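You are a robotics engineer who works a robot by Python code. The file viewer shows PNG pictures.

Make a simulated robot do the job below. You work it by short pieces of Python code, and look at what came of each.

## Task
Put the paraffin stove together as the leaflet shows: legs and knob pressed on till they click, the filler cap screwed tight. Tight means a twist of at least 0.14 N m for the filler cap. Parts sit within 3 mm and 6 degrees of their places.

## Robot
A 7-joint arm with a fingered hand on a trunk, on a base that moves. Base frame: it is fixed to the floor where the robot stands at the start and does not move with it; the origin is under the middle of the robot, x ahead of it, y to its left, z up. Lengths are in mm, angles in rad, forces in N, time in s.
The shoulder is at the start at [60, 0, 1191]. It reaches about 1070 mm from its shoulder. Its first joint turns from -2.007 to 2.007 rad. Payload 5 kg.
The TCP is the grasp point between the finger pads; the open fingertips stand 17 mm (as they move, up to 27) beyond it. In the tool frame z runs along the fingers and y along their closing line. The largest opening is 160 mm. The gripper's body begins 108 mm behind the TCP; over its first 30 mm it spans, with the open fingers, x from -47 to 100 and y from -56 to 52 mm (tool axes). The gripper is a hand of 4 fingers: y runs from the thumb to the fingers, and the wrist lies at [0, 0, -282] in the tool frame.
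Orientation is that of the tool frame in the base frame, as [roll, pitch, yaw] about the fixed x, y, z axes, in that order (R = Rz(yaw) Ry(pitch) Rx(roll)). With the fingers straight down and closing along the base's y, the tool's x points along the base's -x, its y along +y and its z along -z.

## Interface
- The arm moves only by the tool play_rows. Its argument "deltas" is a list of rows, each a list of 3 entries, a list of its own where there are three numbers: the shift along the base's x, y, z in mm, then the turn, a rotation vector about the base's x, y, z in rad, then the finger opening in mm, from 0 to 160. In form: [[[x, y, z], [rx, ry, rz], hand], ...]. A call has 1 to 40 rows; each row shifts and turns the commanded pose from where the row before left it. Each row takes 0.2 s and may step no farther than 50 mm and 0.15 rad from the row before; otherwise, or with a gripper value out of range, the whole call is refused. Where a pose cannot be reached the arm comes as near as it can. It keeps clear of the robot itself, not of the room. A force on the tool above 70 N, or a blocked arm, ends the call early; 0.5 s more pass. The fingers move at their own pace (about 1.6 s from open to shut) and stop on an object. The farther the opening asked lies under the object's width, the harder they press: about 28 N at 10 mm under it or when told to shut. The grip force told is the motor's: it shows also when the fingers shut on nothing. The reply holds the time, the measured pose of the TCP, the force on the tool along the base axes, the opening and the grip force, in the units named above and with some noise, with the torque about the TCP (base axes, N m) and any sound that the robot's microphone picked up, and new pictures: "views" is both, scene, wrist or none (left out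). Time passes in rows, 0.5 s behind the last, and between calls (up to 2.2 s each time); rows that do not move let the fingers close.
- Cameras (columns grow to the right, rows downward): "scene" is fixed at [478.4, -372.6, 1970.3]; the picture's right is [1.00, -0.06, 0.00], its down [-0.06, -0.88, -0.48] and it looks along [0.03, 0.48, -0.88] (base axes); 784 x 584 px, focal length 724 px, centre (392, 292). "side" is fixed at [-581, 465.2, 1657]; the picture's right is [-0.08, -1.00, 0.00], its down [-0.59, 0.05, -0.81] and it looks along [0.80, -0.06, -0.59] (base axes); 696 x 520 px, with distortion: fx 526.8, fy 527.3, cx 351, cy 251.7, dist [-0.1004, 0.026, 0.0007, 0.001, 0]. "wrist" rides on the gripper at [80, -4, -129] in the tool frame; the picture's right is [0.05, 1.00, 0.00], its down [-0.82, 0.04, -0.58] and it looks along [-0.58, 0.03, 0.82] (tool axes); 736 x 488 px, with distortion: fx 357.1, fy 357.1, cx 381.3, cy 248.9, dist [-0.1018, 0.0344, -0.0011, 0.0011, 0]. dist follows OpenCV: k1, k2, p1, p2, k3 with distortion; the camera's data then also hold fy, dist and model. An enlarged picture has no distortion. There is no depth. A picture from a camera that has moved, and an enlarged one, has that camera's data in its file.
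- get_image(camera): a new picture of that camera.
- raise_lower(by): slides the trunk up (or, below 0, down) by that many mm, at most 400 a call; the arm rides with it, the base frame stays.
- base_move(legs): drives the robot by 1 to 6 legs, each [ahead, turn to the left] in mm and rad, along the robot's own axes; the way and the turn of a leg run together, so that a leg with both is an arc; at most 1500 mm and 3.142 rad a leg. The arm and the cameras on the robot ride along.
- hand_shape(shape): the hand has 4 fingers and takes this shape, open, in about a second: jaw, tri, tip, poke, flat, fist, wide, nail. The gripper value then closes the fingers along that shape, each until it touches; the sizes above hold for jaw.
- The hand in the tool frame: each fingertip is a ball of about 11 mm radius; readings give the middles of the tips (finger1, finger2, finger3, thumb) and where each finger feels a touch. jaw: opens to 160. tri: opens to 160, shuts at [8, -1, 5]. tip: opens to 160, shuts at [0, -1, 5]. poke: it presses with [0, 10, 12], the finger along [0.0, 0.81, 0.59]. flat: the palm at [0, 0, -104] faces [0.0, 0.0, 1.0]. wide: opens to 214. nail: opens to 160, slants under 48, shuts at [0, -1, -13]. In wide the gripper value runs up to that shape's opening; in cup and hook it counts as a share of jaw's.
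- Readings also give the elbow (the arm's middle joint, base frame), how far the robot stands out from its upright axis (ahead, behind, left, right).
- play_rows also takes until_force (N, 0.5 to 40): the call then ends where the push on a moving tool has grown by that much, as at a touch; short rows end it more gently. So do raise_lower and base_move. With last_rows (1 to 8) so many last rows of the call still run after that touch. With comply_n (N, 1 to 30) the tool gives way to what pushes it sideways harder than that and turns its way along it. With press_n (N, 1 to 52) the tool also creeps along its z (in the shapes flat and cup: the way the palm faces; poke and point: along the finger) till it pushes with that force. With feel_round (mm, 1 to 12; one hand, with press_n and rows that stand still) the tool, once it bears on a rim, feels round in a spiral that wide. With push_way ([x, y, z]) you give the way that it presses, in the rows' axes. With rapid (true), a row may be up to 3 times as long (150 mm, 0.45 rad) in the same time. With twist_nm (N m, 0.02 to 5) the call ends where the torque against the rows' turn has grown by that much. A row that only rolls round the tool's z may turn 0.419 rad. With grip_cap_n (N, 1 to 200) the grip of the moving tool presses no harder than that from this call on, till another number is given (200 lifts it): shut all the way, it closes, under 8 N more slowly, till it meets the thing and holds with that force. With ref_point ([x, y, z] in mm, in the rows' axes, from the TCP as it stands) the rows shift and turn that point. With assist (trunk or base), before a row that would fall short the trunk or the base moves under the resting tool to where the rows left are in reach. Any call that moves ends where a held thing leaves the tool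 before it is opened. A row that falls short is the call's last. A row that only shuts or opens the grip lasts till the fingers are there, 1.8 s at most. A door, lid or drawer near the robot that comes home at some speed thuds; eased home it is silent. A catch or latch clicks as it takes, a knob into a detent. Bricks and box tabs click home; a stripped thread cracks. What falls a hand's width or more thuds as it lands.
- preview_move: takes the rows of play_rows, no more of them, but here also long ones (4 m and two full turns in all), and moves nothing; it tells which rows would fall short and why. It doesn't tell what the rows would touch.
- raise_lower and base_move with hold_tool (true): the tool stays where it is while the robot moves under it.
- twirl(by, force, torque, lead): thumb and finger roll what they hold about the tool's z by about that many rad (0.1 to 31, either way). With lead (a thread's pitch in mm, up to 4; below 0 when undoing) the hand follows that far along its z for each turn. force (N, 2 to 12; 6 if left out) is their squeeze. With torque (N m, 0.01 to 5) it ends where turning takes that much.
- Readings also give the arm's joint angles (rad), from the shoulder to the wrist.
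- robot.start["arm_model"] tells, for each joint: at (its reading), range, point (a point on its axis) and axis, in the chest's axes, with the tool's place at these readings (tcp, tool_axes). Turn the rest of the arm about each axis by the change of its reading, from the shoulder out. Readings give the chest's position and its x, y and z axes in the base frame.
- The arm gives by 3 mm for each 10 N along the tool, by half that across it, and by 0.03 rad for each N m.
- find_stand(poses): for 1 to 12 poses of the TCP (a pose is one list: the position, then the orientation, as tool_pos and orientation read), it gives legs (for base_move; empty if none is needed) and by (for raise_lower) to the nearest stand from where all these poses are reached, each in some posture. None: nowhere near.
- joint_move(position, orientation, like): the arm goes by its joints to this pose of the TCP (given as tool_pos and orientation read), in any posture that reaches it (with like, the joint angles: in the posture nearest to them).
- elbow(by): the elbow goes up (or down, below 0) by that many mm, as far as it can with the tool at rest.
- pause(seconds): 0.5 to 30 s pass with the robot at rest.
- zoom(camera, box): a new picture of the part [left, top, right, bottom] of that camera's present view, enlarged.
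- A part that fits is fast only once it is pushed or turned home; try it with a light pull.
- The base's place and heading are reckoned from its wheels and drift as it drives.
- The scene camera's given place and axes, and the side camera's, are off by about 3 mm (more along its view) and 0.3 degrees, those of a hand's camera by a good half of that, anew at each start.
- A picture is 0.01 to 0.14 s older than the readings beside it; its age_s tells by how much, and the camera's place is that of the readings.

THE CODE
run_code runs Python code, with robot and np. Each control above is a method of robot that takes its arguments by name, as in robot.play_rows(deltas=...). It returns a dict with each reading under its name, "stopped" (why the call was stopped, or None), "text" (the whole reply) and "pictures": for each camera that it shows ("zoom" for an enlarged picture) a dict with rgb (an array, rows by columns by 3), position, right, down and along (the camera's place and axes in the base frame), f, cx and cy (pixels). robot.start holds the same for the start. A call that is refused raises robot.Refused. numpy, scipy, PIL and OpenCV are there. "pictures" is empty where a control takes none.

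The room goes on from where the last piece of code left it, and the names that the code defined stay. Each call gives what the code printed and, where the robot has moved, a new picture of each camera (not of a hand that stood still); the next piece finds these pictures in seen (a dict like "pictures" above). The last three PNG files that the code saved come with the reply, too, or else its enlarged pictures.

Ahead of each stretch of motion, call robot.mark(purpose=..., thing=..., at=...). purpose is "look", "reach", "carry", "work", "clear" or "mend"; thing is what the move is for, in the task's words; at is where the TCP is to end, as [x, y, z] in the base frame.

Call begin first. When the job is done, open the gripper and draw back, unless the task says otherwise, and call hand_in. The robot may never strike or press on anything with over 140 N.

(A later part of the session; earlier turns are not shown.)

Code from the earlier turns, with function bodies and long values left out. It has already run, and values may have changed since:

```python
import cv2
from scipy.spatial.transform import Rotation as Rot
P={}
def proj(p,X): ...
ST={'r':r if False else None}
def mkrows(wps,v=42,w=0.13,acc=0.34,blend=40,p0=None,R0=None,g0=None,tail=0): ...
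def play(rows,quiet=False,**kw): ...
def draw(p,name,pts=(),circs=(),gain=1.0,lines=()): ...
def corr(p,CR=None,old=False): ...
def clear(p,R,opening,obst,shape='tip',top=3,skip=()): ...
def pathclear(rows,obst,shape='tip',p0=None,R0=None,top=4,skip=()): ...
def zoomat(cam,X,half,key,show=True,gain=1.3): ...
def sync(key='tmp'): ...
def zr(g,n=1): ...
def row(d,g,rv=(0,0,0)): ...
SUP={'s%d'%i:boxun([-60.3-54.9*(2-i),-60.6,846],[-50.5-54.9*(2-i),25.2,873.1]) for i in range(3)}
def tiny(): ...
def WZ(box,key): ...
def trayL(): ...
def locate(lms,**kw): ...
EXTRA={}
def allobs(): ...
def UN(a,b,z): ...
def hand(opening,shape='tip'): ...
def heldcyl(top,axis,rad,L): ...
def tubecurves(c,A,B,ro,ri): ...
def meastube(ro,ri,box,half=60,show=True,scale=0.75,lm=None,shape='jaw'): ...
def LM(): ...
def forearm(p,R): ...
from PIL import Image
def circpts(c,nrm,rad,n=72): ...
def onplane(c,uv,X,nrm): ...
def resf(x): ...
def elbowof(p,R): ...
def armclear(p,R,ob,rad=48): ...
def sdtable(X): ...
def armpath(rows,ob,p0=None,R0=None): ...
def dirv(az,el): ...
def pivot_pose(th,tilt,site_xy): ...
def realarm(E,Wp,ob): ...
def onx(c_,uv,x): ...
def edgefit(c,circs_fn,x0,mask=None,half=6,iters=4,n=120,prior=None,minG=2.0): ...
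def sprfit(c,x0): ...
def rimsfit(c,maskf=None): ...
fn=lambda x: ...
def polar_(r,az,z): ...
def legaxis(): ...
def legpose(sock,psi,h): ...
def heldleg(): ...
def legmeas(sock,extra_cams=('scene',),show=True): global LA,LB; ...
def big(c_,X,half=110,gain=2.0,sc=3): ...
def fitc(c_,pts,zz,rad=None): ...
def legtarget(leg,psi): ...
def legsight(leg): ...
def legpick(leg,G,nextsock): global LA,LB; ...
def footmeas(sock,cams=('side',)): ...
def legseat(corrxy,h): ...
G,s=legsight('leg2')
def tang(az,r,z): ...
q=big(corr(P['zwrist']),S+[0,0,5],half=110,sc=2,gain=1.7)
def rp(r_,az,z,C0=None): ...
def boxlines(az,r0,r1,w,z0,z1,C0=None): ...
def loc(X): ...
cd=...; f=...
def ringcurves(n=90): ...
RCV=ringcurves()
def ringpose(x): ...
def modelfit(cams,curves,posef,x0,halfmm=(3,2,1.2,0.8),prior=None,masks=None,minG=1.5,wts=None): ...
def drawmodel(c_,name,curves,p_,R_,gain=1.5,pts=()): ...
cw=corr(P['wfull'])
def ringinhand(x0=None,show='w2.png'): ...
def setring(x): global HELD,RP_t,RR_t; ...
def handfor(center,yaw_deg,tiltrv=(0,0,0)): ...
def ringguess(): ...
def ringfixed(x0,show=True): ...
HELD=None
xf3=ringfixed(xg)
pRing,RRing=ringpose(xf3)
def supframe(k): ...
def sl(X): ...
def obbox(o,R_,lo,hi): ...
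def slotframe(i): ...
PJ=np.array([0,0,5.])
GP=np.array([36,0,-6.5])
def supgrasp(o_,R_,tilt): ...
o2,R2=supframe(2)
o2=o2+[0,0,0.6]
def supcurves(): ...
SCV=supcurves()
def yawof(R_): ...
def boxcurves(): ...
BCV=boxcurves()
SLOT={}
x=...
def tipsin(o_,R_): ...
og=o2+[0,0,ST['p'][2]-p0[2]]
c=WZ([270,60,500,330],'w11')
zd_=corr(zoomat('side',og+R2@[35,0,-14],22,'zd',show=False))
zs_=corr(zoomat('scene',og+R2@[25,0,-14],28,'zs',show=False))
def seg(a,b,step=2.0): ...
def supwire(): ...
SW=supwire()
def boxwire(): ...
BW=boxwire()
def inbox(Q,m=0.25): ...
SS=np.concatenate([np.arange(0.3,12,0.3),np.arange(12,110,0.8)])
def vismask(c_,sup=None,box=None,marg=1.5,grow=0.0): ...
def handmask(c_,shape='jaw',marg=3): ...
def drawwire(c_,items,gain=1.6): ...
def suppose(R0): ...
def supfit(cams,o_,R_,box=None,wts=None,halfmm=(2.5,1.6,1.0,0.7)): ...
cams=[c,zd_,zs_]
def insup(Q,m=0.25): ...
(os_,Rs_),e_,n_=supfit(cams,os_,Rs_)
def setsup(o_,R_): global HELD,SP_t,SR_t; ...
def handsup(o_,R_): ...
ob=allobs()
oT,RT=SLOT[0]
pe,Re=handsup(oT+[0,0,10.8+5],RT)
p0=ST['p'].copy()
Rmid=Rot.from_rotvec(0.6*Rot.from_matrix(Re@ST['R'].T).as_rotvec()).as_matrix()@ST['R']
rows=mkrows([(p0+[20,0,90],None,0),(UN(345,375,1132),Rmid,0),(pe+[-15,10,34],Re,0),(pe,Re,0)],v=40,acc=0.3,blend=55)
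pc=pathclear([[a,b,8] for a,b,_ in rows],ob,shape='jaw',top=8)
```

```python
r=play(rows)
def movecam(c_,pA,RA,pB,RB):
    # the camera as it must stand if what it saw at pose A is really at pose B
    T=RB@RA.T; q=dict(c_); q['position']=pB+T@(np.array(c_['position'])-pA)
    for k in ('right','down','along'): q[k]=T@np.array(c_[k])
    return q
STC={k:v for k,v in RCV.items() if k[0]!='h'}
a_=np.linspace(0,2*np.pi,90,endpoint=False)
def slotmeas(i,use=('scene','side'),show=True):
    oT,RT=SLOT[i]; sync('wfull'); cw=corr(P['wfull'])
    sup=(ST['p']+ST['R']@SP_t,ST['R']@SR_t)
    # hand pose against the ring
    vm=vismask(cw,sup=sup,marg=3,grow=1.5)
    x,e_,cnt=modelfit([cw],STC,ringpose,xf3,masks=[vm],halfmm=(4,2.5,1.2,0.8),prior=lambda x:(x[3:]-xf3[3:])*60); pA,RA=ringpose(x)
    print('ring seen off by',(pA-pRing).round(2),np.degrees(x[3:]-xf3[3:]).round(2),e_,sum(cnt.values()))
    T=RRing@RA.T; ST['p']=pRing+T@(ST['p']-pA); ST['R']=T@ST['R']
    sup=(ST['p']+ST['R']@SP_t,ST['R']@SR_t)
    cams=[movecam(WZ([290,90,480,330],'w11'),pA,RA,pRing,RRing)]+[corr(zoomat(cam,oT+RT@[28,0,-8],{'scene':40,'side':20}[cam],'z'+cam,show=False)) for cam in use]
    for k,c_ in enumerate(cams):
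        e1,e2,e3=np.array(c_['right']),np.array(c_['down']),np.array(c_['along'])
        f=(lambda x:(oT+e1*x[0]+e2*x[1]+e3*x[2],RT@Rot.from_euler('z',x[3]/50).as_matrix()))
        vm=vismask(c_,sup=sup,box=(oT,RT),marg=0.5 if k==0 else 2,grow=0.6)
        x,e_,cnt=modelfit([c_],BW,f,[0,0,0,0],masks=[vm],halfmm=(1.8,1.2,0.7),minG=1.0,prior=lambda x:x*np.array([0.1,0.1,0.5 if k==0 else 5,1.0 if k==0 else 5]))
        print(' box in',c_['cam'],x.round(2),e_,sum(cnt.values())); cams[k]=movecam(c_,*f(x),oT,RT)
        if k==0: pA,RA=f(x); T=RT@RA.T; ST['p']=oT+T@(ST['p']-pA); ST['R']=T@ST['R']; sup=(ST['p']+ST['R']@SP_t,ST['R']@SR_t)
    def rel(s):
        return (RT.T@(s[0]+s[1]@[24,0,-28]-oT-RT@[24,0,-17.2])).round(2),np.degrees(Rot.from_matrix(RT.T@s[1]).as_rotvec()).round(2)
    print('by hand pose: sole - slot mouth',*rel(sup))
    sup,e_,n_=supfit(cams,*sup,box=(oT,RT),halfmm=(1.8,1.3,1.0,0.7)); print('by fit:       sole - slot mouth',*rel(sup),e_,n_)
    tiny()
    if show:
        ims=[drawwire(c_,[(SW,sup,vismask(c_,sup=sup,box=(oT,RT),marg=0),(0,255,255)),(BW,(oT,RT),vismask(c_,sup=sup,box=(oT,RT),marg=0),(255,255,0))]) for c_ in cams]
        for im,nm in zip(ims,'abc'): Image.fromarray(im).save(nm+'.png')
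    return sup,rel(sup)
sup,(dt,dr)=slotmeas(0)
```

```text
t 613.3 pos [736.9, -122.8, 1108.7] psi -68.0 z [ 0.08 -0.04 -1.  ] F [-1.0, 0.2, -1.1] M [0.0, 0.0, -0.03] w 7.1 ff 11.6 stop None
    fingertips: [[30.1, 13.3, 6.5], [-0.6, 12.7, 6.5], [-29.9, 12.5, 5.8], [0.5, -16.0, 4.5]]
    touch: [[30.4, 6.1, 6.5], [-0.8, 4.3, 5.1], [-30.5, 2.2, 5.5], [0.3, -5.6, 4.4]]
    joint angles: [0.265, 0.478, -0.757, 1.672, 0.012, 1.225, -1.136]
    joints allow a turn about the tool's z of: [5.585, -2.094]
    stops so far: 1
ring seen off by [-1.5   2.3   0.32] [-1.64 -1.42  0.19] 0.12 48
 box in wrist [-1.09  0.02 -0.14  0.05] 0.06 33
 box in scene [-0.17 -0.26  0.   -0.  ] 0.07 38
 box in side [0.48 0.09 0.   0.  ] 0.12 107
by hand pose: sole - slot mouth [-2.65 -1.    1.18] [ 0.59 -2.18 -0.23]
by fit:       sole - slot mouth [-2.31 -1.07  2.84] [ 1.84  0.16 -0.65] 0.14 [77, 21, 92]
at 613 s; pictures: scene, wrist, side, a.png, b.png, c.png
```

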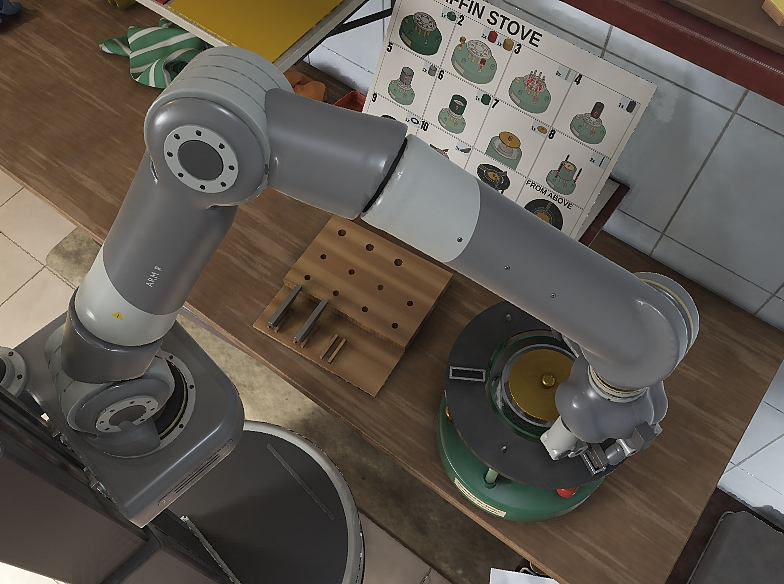

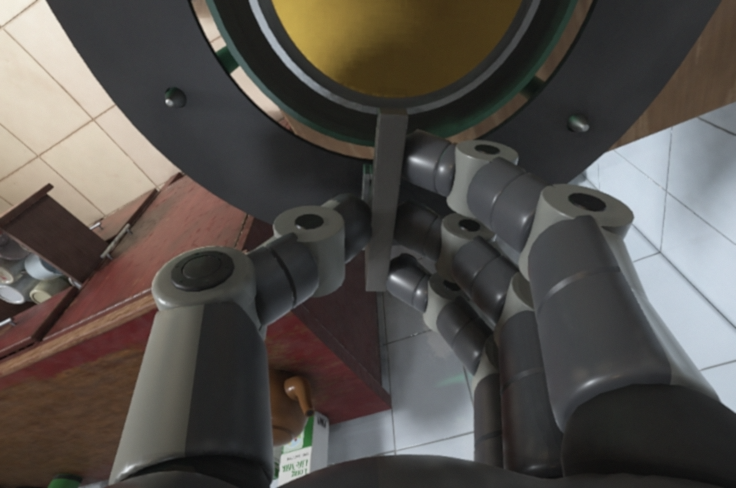

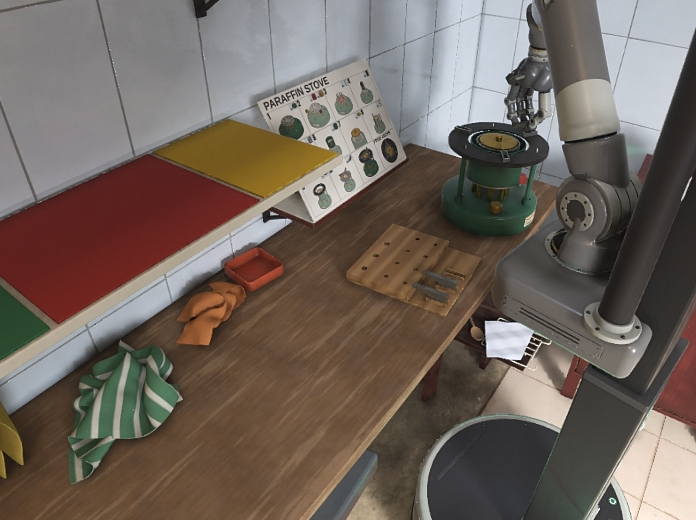

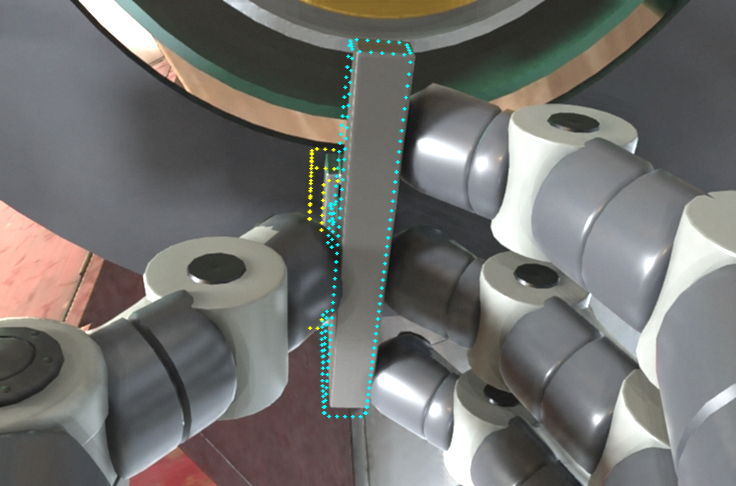

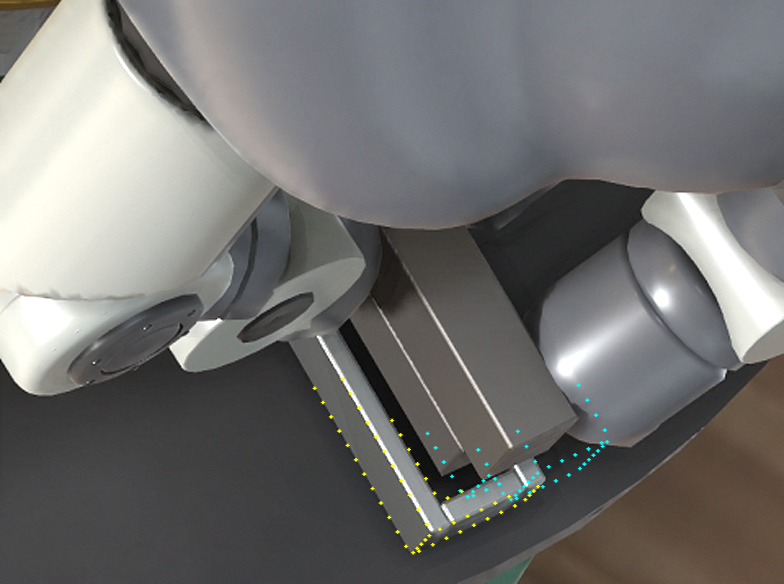

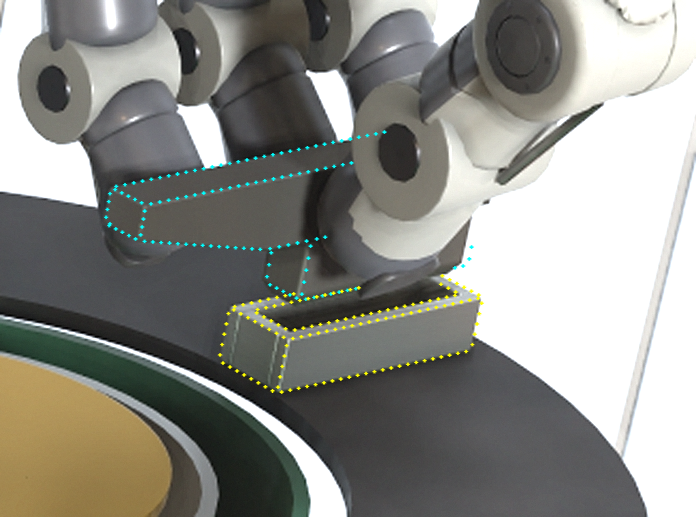

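```python
def edgemap(c_):
    g=cv2.GaussianBlur(np.sqrt(c_['rgb'].astype(np.float32)),(0,0),1.5); gx=cv2.Sobel(g,cv2.CV_32F,1,0)/8; gy=cv2.Sobel(g,cv2.CV_32F,0,1)/8
    return gx,gy
def coarse(cams,W_,pose,masks,rng=(4,3,3),step=0.5):
    p_,R_=pose; data=[]
    for c_,m in zip(cams,masks):
        X=[];Nn=[]
        for nm,Q in W_.items():
            Wd=p_+Q@R_.T; uv=proj(c_,Wd); t=uv[-1]-uv[0]; t/=np.linalg.norm(t)+1e-9
            for i in range(len(Q)):
                if m(nm,Wd[i],uv[i]): X.append(Wd[i]); Nn.append([t[1],-t[0]])
        if len(X)>3: data.append((c_,np.array(X),np.array(Nn),*edgemap(c_)))
    best=(-1,None)
    for dx in np.arange(-rng[0],rng[0]+.01,step):
        for dy in np.arange(-rng[1],rng[1]+.01,step):
            for dz in np.arange(-rng[2],rng[2]+.01,step):
                d_=R_@np.array([dx,dy,dz]); s=0
                for c_,X,Nn,gx,gy in data:
                    uv=np.round(proj(c_,X+d_)-0.5).astype(int); u=np.clip(uv[:,0],0,gx.shape[1]-1); v=np.clip(uv[:,1],0,gx.shape[0]-1)
                    G=np.linalg.norm(gx[v,u]*Nn[:,:1]+gy[v,u]*Nn[:,1:],axis=1); s+=np.mean(G/(G+0.12))
                if s>best[0]: best=(s,d_)
    return p_+best[1],best[0]/len(data)
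def slotmeas(i,use=('scene','side'),show=True,wrist=False):
    oT,RT=SLOT[i]; sync('wfull')
    sup=(ST['p']+ST['R']@SP_t,ST['R']@SR_t)
    cams=[corr(zoomat(cam,oT+RT@[28,0,-8],{'scene':40,'side':20}[cam],'z'+cam,show=False)) for cam in use]
    for k,c_ in enumerate(cams):
        e1,e2=np.array(c_['right']),np.array(c_['down'])
        f=(lambda x:(oT+e1*x[0]+e2*x[1],RT))
        vm=vismask(c_,sup=sup,box=(oT,RT),marg=3,grow=1.2)
        x,e_,cnt=modelfit([c_],BW,f,[0,0],masks=[vm],halfmm=(1.3,1.0,0.7),minG=1.0,prior=lambda x:x*0.5)
        print(' box in',c_['cam'],x.round(2),e_,sum(cnt.values())); cams[k]=movecam(c_,*f(x),oT,RT)
    def rel(s):
        return (RT.T@(s[0]+s[1]@[24,0,-28]-oT-RT@[24,0,-17.2])).round(2),np.degrees(Rot.from_matrix(RT.T@s[1]).as_rotvec()).round(2)
    print('by hand pose: sole - slot mouth',*rel(sup))
    o_,s=coarse(cams,SW,sup,[vismask(c_,sup=sup,box=(oT,RT),marg=3) for c_ in cams],rng=(3.5,3,3)); 
    ST['p']=ST['p']+(o_-sup[0]); sup=(o_,sup[1]); print('coarse',*rel(sup),round(s,2))
    sup,e_,n_=supfit(cams,*sup,box=(oT,RT),halfmm=(1.3,1.0,0.8,0.6)); print('by fit:       sole - slot mouth',*rel(sup),e_,n_)
    tiny()
    if show:
        ims=[drawwire(c_,[(SW,sup,vismask(c_,sup=sup,box=(oT,RT),marg=0),(0,255,255)),(BW,(oT,RT),vismask(c_,sup=sup,box=(oT,RT),marg=0),(255,255,0))]) for c_ in cams]
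        for im,nm in zip(ims,'abc'): Image.fromarray(im).save(nm+'.png')
    return sup,rel(sup)
sup,(dt,dr)=slotmeas(0)
```

```text
box in scene [-0.13 -0.16] 0.08 53
 box in side [0.46 0.1 ] 0.13 112
by hand pose: sole - slot mouth [0.51 0.56 5.41] [-0.16 -0.15  0.01]
coarse [1.51 0.55 4.41] [-0.16 -0.15  0.01] 0.7
by fit:       sole - slot mouth [1.24 0.97 4.92] [-0.17  0.35 -0.16] 0.13 [50, 81]
at 613 s; pictures: t.png, a.png, b.png
```

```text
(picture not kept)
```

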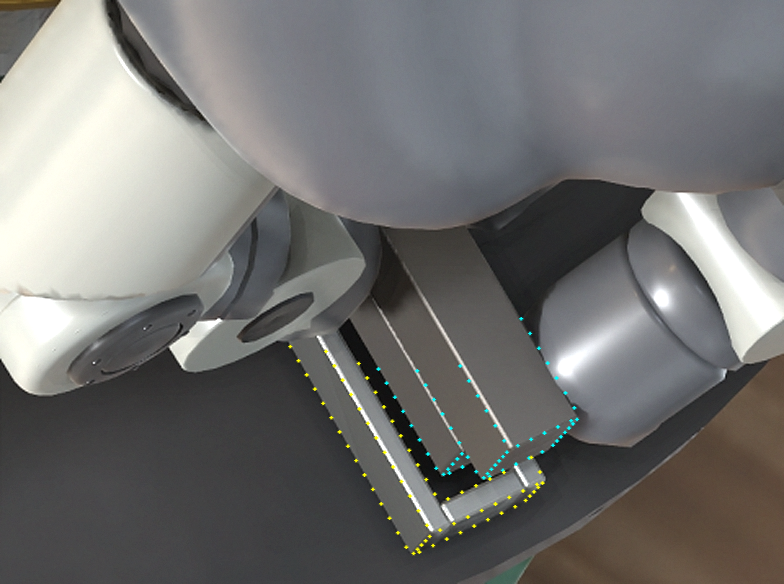

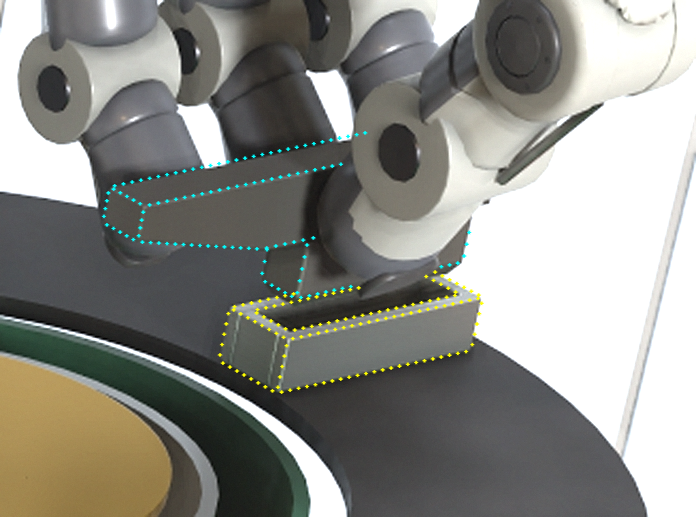

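```python
def supinsert(i,dt,dr=None):
    oT,RT=SLOT[i]; z0=ST['r']['tool_pos'][2]; tot=dt[2]+10.8
    cor=-RT@np.array([dt[0],dt[1],0]); rv=np.zeros(3) if dr is None else -RT@np.radians(dr)
    ref=ST['R']@(SP_t+SR_t@np.array([24,0,-28.]))
    a=max(dt[2]-2.5,0.5)
    rows=[row(cor+[0,0,-a/2],0,rv),row([0,0,-a/2],0)]+[row([0,0,-(tot-a-1.5)/5],0) for _ in range(5)]+[row([0,0,-1],0) for _ in range(4)]
    r=play(rows,until_force=3,ref_point=[float(v) for v in ref]); sank=z0-r['tool_pos'][2]; print('sank',round(sank,1),'of',round(tot,1)); return sank-tot
left=supinsert(0,dt)
sup,(dt2,dr2)=slotmeas(0)
```

```text
t 616.1 pos [737.7, -123.6, 1092.7] psi -67.9 z [ 0.08 -0.04 -1.  ] F [-0.4, 0.6, 0.4] M [-0.01, -0.01, 0.06] w 7.1 ff 11.9 stop stopped in row 11: the force on the tool changed by as much as was asked; the commanded pose now lies on the row's line, as far along as the tool got
    fingertips: [[30.1, 13.3, 6.5], [0.7, 12.2, 6.1], [-31.0, 11.4, 5.4], [0.5, -16.0, 4.5]]
    touch: [[30.3, 4.3, 5.8], [0.0, 4.4, 5.0], [-29.6, 2.7, 6.2], [-0.3, -5.9, 4.7]]
    joint angles: [0.279, 0.499, -0.745, 1.684, 0.04, 1.187, -1.138]
    joints allow a turn about the tool's z of: [5.585, -2.094]
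    stops so far: 1
    stopped in row 11: the force on the tool changed by as much as was asked; the commanded pose now lies on the row's line, as far along as the tool got
sank 16.0 of 15.7
 box in scene [ 0.13 -0.18] 0.07 19
 box in side [ 0.56 -0.18] 0.07 30
by hand pose: sole - slot mouth [ -1.55   0.33 -10.38] [-0.25 -0.11 -0.01]
coarse [ -0.55  -0.67 -11.38] [-0.25 -0.11 -0.01] 0.69
by fit:       sole - slot mouth [ -0.96   0.67 -11.05] [ 1.96  0.43 -0.51] 0.08 [38, 76]
at 616 s; pictures: scene, wrist, side, t.png, a.png, b.png
```

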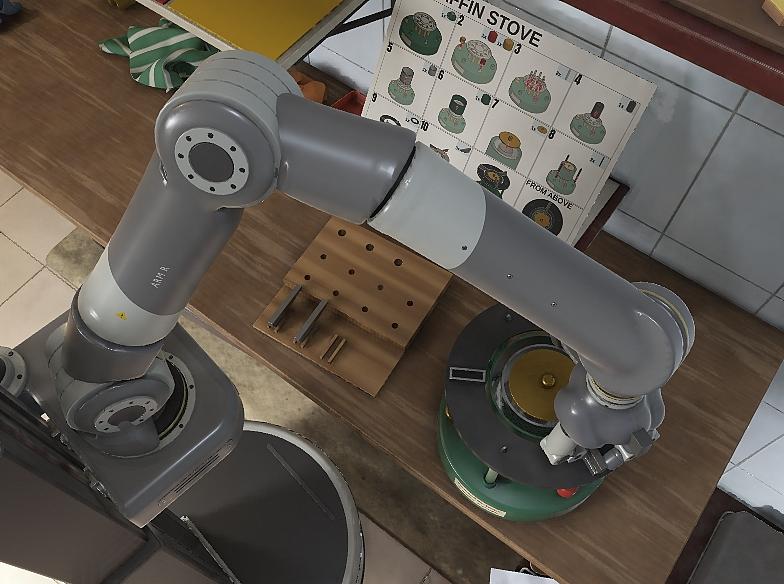

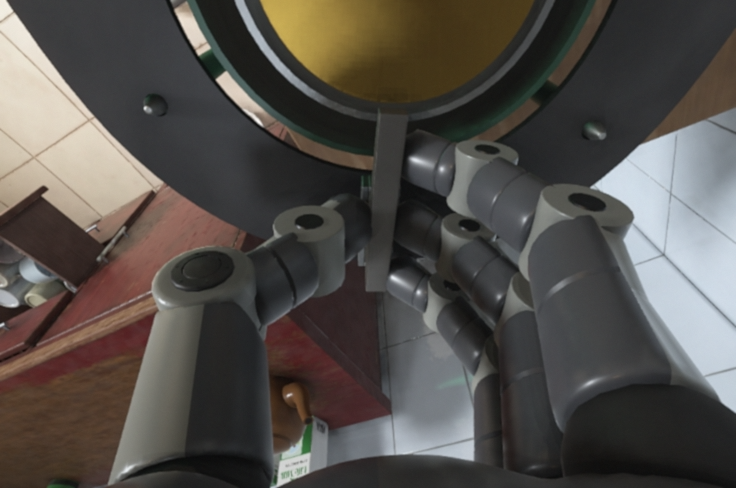

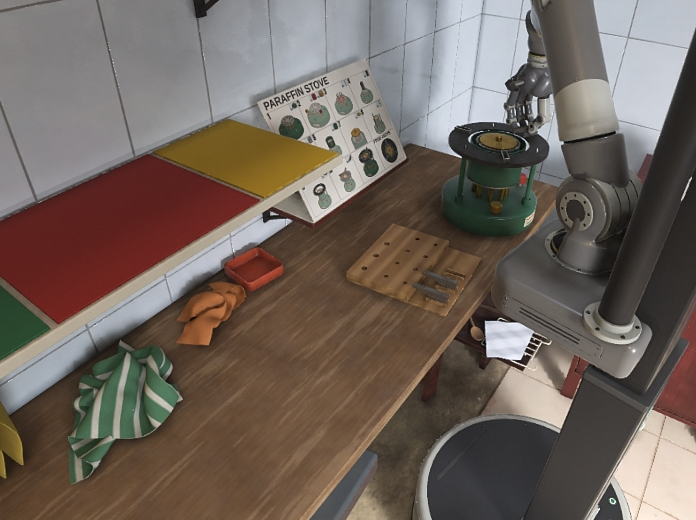

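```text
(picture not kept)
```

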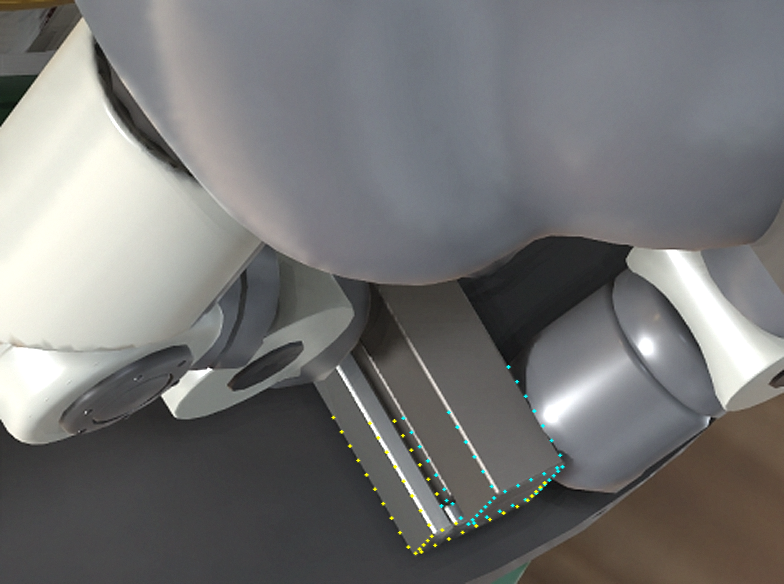

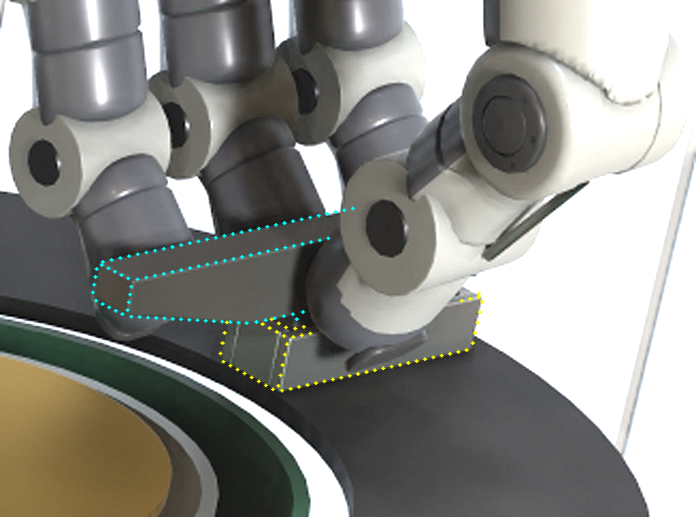

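```python
def addsup(i):
    o_,R_=SLOT[i]; EXTRA['sup%d'%i]=obbox(o_,R_,[0,-5,-28],[85.6,5,0])
def suprelease(i):
    global HELD
    HELD=None; sync(); p0=ST['p'].copy(); addsup(i)
    robot.mark(purpose='clear',thing='pan support',at=[float(v) for v in p0+[0,0,36]])
    r=play([row([0,0,0],18),row([0,0,0.5],22)]+mkrows([(p0+[0,0,36],None,22)],p0=p0+[0,0,0.5],g0=22,v=16,acc=0.5),quiet=True); sync(); return r
suprelease(0)
o1,R1=supframe(1); o1=o1+[0,0,0.6]; TILT=5
pg,Rg=supgrasp(o1,R1,TILT); ph=pg+[0,0,25]; ob=allobs(); p1=ST['p'].copy()
Rmid=Rot.from_rotvec(0.6*Rot.from_matrix(Rg@ST['R'].T).as_rotvec()).as_matrix()@ST['R']
rows=mkrows([(p1+[-25,5,14],None,22),(UN(330,395,1135),Rmid,22),(ph+[15,-3,95],Rg,22),(ph,Rg,22)],v=42,acc=0.34,blend=55)
pc=pathclear(rows,ob,shape='jaw',top=6); print(len(rows),pc,armpath(rows,ob),clear(pg,Rg,22,ob,'jaw',top=6),armclear(pg,Rg,ob)); assert pc[0][0]>8
robot.mark(purpose='reach',thing='pan support',at=[float(v) for v in pg])
r=play(rows); print(r['elbow'])
def supsight(o_,R_):
    locate(trayL(),shape='jaw'); c=WZ([270,60,500,330],'w11')
    f=lambda x:(o_+R_@[x[0],x[1],0],R_@Rot.from_euler('z',x[2]/50).as_matrix())
    x,e_,cnt=modelfit([c],{k:v for k,v in SW.items() if k in('bs01','bs0-1','bc0','bc1')},f,[0,0,0],masks=[handmask(c,marg=0)],halfmm=(2,1.2,0.7),minG=0.8,prior=lambda x:x*0.2)
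    print('support off',x.round(2),e_,sum(cnt.values()),'pinch',(R_.T@(ST['p']+ST['R']@PJ-o_)).round(2),tipsin(o_,R_).tolist()); drawmodel(c,'w2.png',SCV,o_,R_,gain=1.4)
supsight(o1,R1)
```

```text
18 [(12.5, 17, 'f1', 's1'), (13.4, 17, 'th', 's1'), (14.3, 17, 'f2', 's1'), (16.3, 17, 'f3', 's1'), (18.7, 17, 'th', 's0'), (19.5, 17, 'f1', 'upper')] ('L', 311, 584, 'clear', (123.2, 'high'), 'ang', 26) [(5.0, 'f3', 's1'), (5.1, 'f2', 's1'), (5.2, 'f1', 's1'), (5.4, 'th', 's0'), (6.1, 'th', 's1'), (6.8, 'f1', 'upper')] (313, [(116.5, 'high'), (154.5, 'shelf')], 21)
t 622.5 pos [371.3, 175.6, 897.0] psi -125.0 z [ 0.01 -0.12 -0.99] F [-0.7, -0.5, 0.0] M [-0.02, 0.01, 0.03] w 22.3 ff 0.1 stop None
    fingertips: [[30.4, 21.4, 6.5], [-0.5, 21.7, 5.6], [-29.7, 22.0, 7.0], [0.4, -23.4, 4.0]]
    joint angles: [-0.483, 0.347, -0.316, 2.529, -0.042, 0.422, 1.326]
    joints allow a turn about the tool's z of: [3.491, -5.236]
    stops so far: 1
[244.7, 122.4, 1542.6]
locate [ 0.17  1.08 -0.96  0.47  0.01  0.56] [('holew4', 0.96, 0.05), ('holew5', 0.91, 0.14), ('holew6', 0.96, 0.11), ('holew7', 0.96, 0.08)]
support off [ 0.63 -0.28  0.14] 0.11 74 pinch [37.04 -0.41 17.48] [[67.3, -21.8, 15.0], [36.6, -22.1, 18.6], [7.4, -22.5, 19.8], [37.4, 23.0, 16.6]]
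at 623 s; pictures: scene, wrist, side, t.png, w2.png
```

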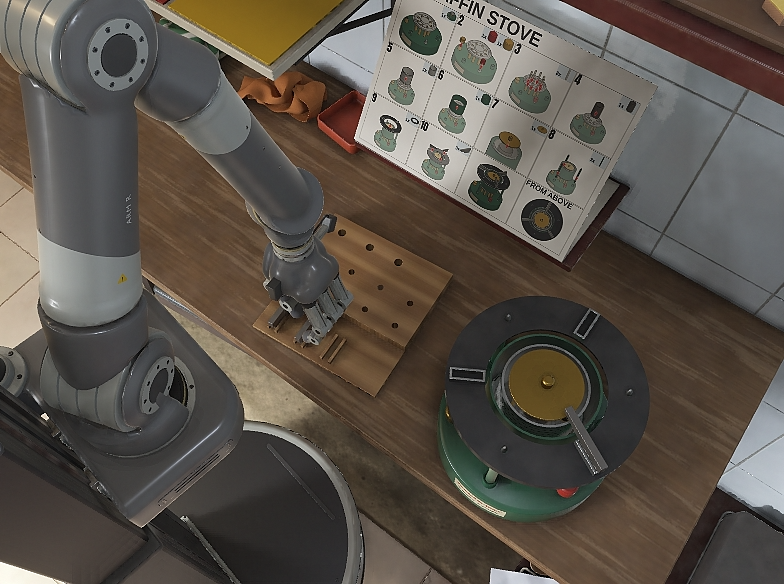

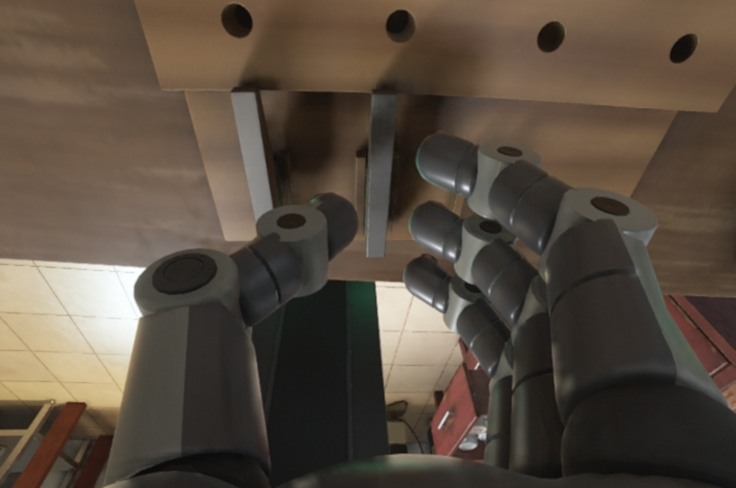

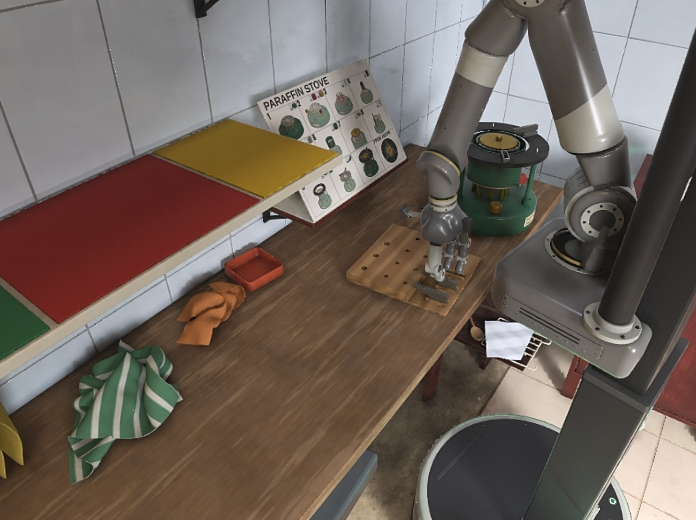

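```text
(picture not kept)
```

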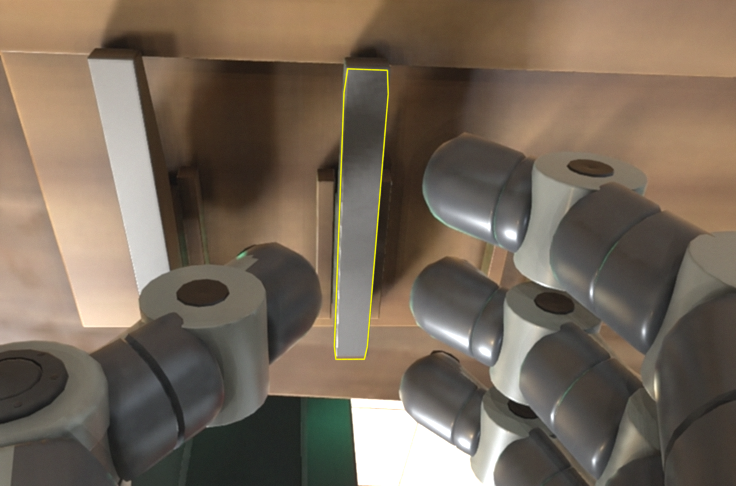

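```python
def suppick(o_,R_,pg,slot):
    dd=pg+R_@[0,-0.2,0]-ST['p']
    r=play([row([dd[0],dd[1],-7],22),row([0,0,-8],22),row([0,0,(dd[2]+15)*0.65],22),row([0,0,(dd[2]+15)*0.35],22)],until_force=3,quiet=True)
    locate(trayL(),shape='jaw',verbose=False); t=R_.T@(ST['p']+ST['R']@PJ-o_)-GP; print('pinch error',t.round(2),tipsin(o_,R_).tolist())
    if r['stopped'] or np.abs(t).max()>2.5: return None
    pre=[row(-R_@(t*[0,1,1]),18)] if np.abs(t[1:]).max()>0.8 else []
    r=play(pre+zr(0,2),grip_cap_n=12,quiet=True); print(r['grip_width'],r['finger_force'],[l for l in r['text'].split('\n') if l.startswith('touch')])
    sync(); p0=ST['p'].copy(); z0=r['tool_pos'][2]
    robot.mark(purpose='carry',thing='pan support',at=[float(v) for v in supgrasp(*SLOT[slot],TILT)[0]])
    r=play(mkrows([(p0+[0,0,30],None,0)],v=10,acc=0.4,tail=0),until_force=8)
    locate(trayL(),shape='jaw',verbose=False); og=o_+[0,0,r['tool_pos'][2]-z0]
    cams=[WZ([270,60,500,330],'w11'),corr(zoomat('side',og+R_@[35,0,-14],22,'zd',show=False)),corr(zoomat('scene',og+R_@[25,0,-14],28,'zs',show=False))]
    (os_,Rs_),e_,n_=supfit(cams,og,R_); print('in hand',(R_.T@(os_-og)).round(2),np.degrees(Rot.from_matrix(R_.T@Rs_).as_rotvec()).round(2),e_,n_)
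    tiny(); ims=[cv2.resize(drawwire(c_,[(SW,(os_,Rs_),vismask(c_,sup=(os_,Rs_),marg=0),(0,255,255))]),(480,340),interpolation=cv2.INTER_AREA) for c_ in cams]; Image.fromarray(np.concatenate(ims,1)).save('a.png')
    setsup(os_,Rs_); return True
ok=suppick(o1,R1,pg,2)
if ok:
    SUP.pop('s1'); ob=allobs()
    oT,RT=SLOT[2]; pe,Re=handsup(oT+[0,0,10.8+5],RT); p0=ST['p'].copy()
    Rmid=Rot.from_rotvec(0.65*Rot.from_matrix(Re@ST['R'].T).as_rotvec()).as_matrix()@ST['R']
    rows=mkrows([(p0+[20,5,90],None,0),(UN(300,420,1134),Rmid,0),(pe+[-12,10,32],Re,0),(pe,Re,0)],v=40,acc=0.3,blend=55)
    USEHELD=True; pc=pathclear([[a,b,8] for a,b,_ in rows],ob,shape='jaw',top=8); USEHELD=False; print(len(rows),pc,armpath(rows,ob))
```

```text
pinch error [0.26 0.16 0.43] [[66.6, -21.3, -8.6], [35.9, -21.5, -5.0], [6.6, -21.9, -3.8], [36.6, 23.6, -6.9]]
5.5 11.8 ['touch: [[29.5, 3.6, 6.3], [-0.2, 4.6, 6.2], [-30.0, 3.4, 5.6], [0.7, -5.9, 4.3]]']
t 627.2 pos [371.3, 173.9, 903.4] psi -125.0 z [ 0.01 -0.12 -0.99] F [-0.4, 0.6, -0.8] M [0.02, 0.0, 0.01] w 5.3 ff 11.9 stop None
    fingertips: [[30.0, 11.6, 5.9], [0.1, 12.4, 5.9], [-30.0, 11.9, 7.1], [-0.2, -17.1, 4.1]]
    touch: [[29.6, 4.1, 6.5], [0.6, 3.0, 6.4], [-31.0, 3.1, 5.8], [-0.1, -6.7, 3.7]]
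    joint angles: [-0.494, 0.326, -0.328, 2.534, -0.052, 0.436, 1.325]
    joints allow a turn about the tool's z of: [3.491, -5.236]
    stops so far: 1
in hand [-0.6   0.25 -0.45] [-1.11 -0.29 -0.52] 0.13 [132, 98, 35]
16 [(5.0, 15, 'held', 'box2'), (15.6, 15, 'held', 'ringS'), (16.0, 15, 'th', 'box2'), (17.1, 15, 'f2', 'box2'), (19.9, 15, 'f3', 'box2'), (20.5, 15, 'f1', 'box2'), (24.9, 0, 'f1', 'upper'), (29.1, 0, 'held', 'upper')] ('L', 311, 510, 'clear', (105.5, 'high'), 'ang', 28)
at 627 s; pictures: scene, wrist, side, t.png, a.png
```

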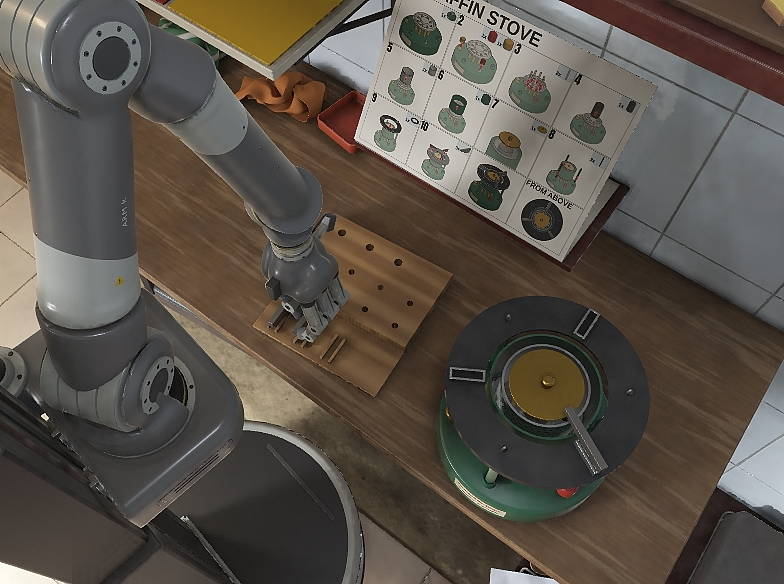

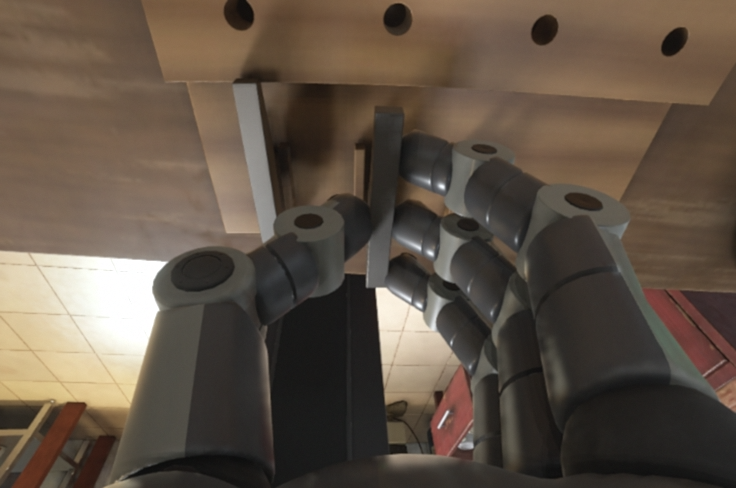

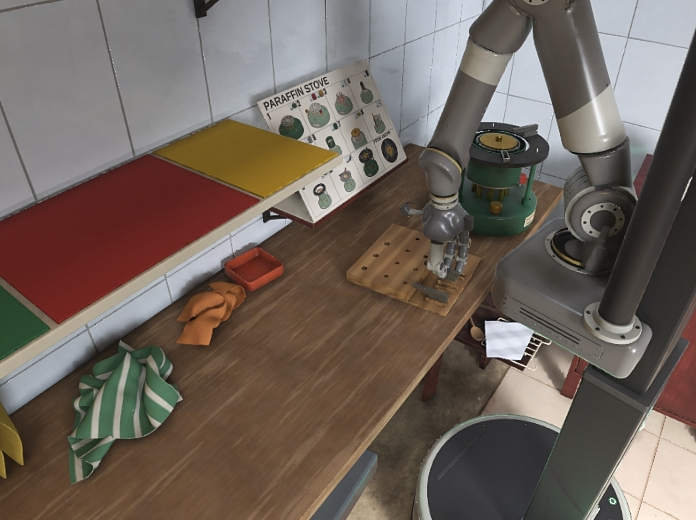

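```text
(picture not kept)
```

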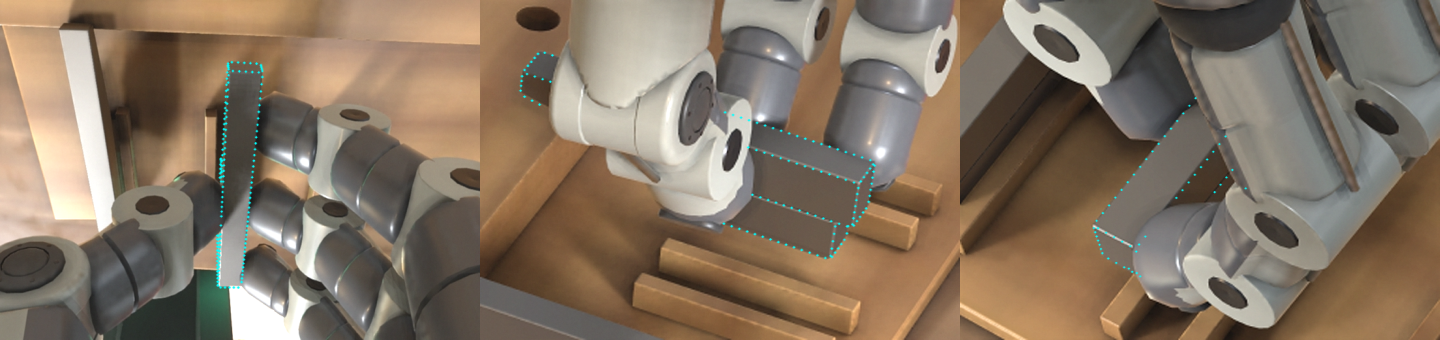

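```python
r=play(rows); sync()
oT,RT=SLOT[2]; sup=(ST['p']+ST['R']@SP_t,ST['R']@SR_t)
cams=[WZ([290,90,480,330],'w11')]+[corr(zoomat(cam,oT+RT@[28,0,-8],{'scene':40,'side':20}[cam],'z'+cam,show=False)) for cam in ('scene','side')]
for c_,nm in zip(cams,'abc'): Image.fromarray(drawwire(c_,[(SW,sup,vismask(c_,sup=sup,box=(oT,RT),marg=0),(0,255,255)),(BW,(oT,RT),vismask(c_,sup=sup,box=(oT,RT),marg=0),(255,255,0))])).save(nm+'.png')
```

```text
t 630.8 pos [611.2, -19.6, 1110.8] psi 171.0 z [-0.1  -0.04 -0.99] F [0.5, 0.2, -0.4] M [0.0, -0.01, -0.03] w 5.3 ff 12.4 stop None
    fingertips: [[30.0, 11.6, 5.9], [0.1, 12.4, 5.9], [-29.3, 10.4, 6.9], [0.0, -15.4, 4.1]]
    touch: [[29.8, 4.0, 5.8], [0.0, 2.7, 6.3], [-29.4, 2.1, 5.7], [0.6, -6.7, 4.2]]
    joint angles: [-0.052, 0.265, -0.803, 1.925, -0.215, 1.339, 1.234]
    joints allow a turn about the tool's z of: [3.491, -4.363]
    stops so far: 1
at 631 s; pictures: scene, wrist, side, a.png, b.png, c.png
```

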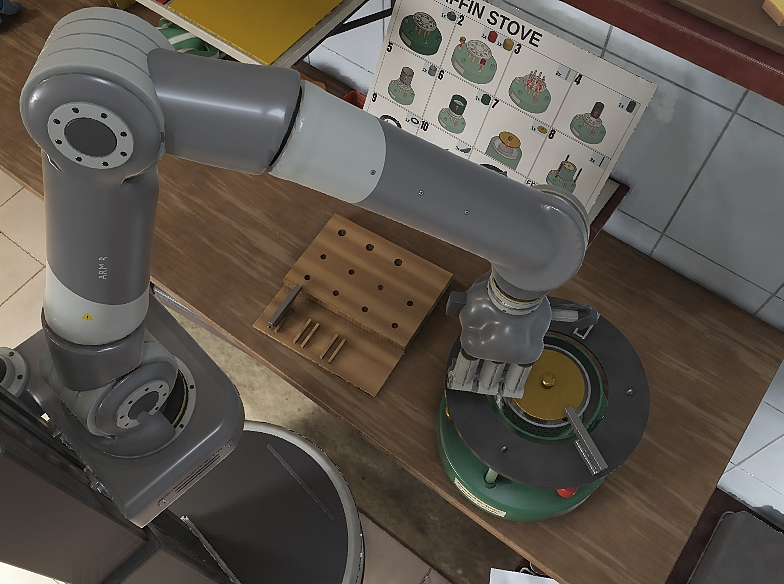

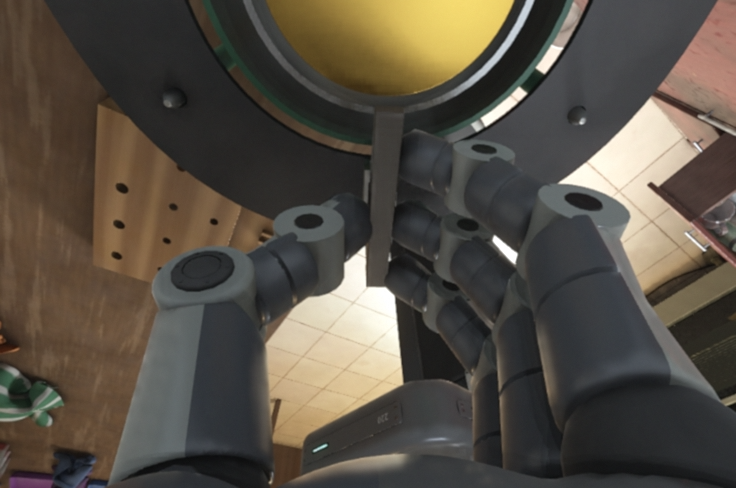

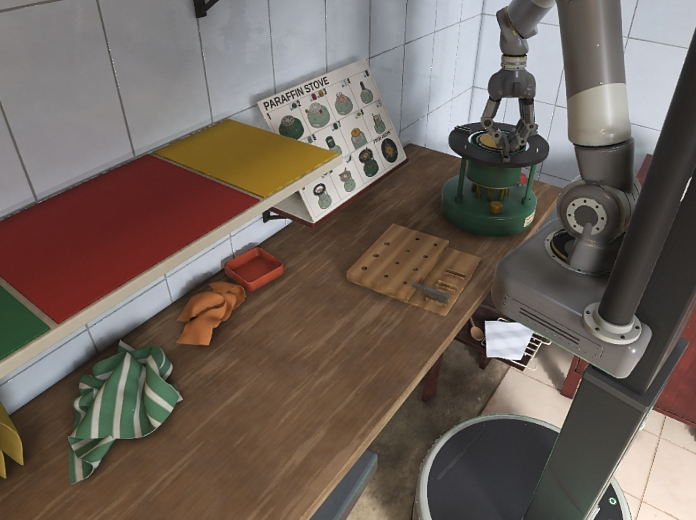

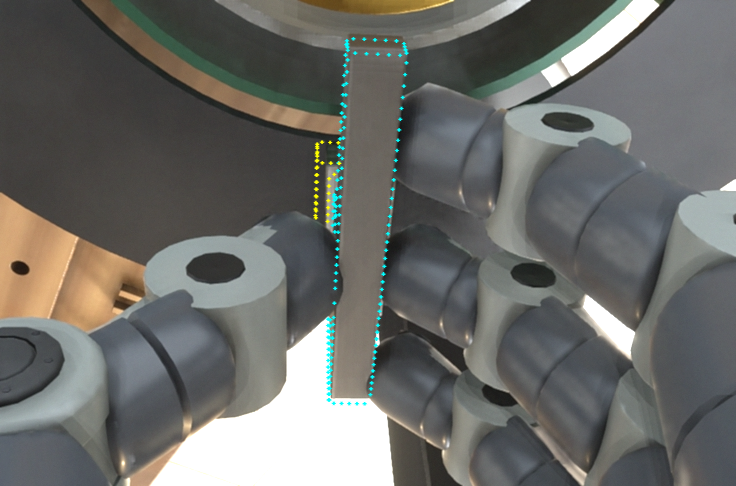

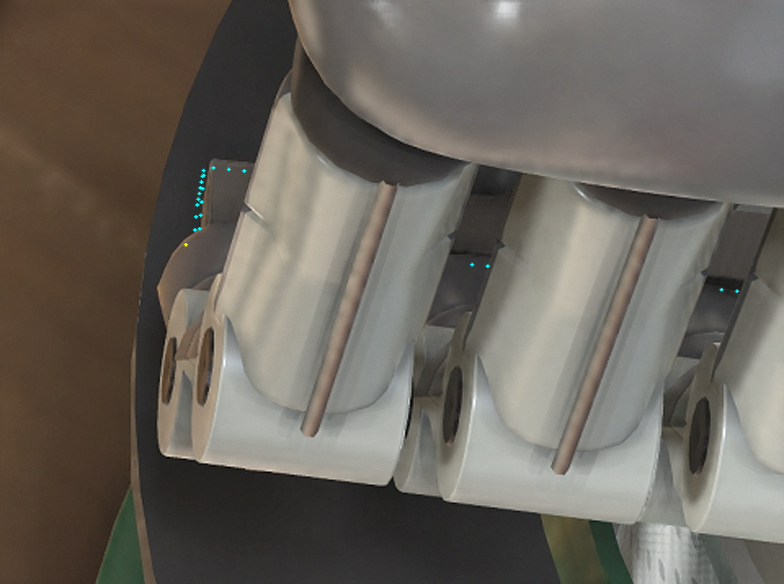

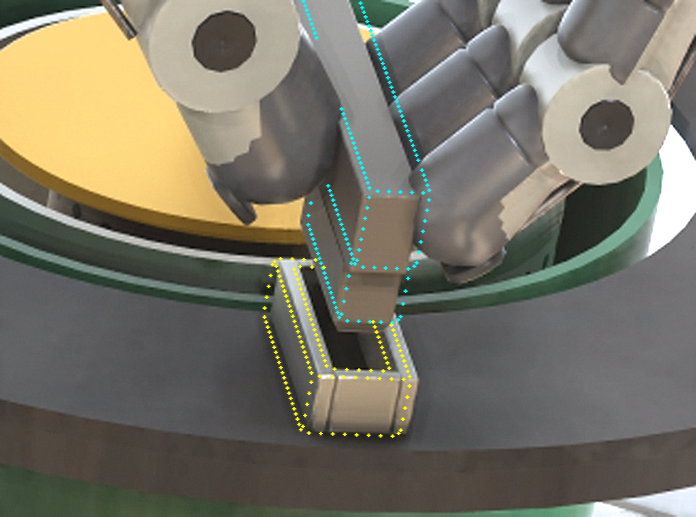

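```python
def slotscene(i):
    o_,R_=SLOT[i]; zs_=corr(zoomat('scene',o_+R_@[24,0,-17],30,'zs',show=False))
    posef=lambda x:(o_+R_@[x[0],x[1],0],R_@Rot.from_euler('z',x[2]/50).as_matrix())
    x,e_,cnt=modelfit([zs_],BCV,posef,[0,0,0],halfmm=(2,1.2,0.7),minG=1.0,masks=[handmask(zs_,marg=6)]); print('slot',i,'moved',(R_@[x[0],x[1]+x[2]*24/50,0]).round(2),e_,sum(cnt.values()))
slotscene(1)
xf4=ringfixed(xf3,show=False); print('ring moved',(xf4[:3]-xf3[:3]).round(2),np.degrees(xf4[5]-xf3[5]).round(2))
cw,cs__,cd=cams
# box in the side picture
ob_,s=coarse([cd],BW,(oT,RT),[vismask(cd,sup=sup,box=(oT,RT),marg=2,grow=1.5)],rng=(0,2,1),step=0.2); print('box side',RT.T@(ob_-oT),s)
f=lambda x:(oT+RT@[0,x[0],x[1]],RT)
x,e_,cnt=modelfit([cd],BW,f,(RT.T@(ob_-oT))[1:],masks=[vismask(cd,sup=sup,box=(ob_,RT),marg=2,grow=1.2)],halfmm=(0.9,0.7),minG=1.0); print(x,e_); cd2=movecam(cd,*f(x),oT,RT)
# box in the wrist picture
ob_,s=coarse([cw],BW,(oT,RT),[vismask(cw,sup=sup,box=(oT,RT),marg=0,grow=0.5)],rng=(3,3,0),step=0.2); print('box wrist',RT.T@(ob_-oT),s)
tiny()
q=big(cw,oT+RT@[45,5,-20],half=80,sc=4,gain=1.8); draw(q,'a.png')
q2=big(cd,oT+RT@[5,0,-15],half=130,sc=2.5,gain=1.5); draw(q2,'b.png')
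```

```text
Traceback (most recent call last):
  File "code193", line 5, in <module>
    slotscene(1)
    ~~~~~~~~~^^^
  File "code193", line 4, in slotscene
    x,e_,cnt=modelfit([zs_],BCV,posef,[0,0,0],halfmm=(2,1.2,0.7),minG=1.0,masks=[handmask(zs_,marg=6)]); print('slot',i,'moved',(R_@[x[0],x[1]+x[2]*24/50,0]).round(2),e_,sum(cnt.values()))
             ~~~~~~~~^^^^^^^^^^^^^^^^^^^^^^^^^^^^^^^^^^^^^^^^^^^^^^^^^^^^^^^^^^^^^^^^^^^^^^^^^^^^^^^^^^
  File "code169", line 54, in modelfit
    s_=least_squares(res,x,loss='cauchy',f_scale=0.25,x_scale=[1,1,1,.01,.01,.01][:len(x)] if len(x)==6 else 1); x=s_.x
  File "code169", line 53, in res
    return np.concatenate(out)
           ~~~~~~~~~~~~~~^^^^^
ValueError: need at least one array to concatenate
at 631 s; pictures: 1634_zoom.png
```

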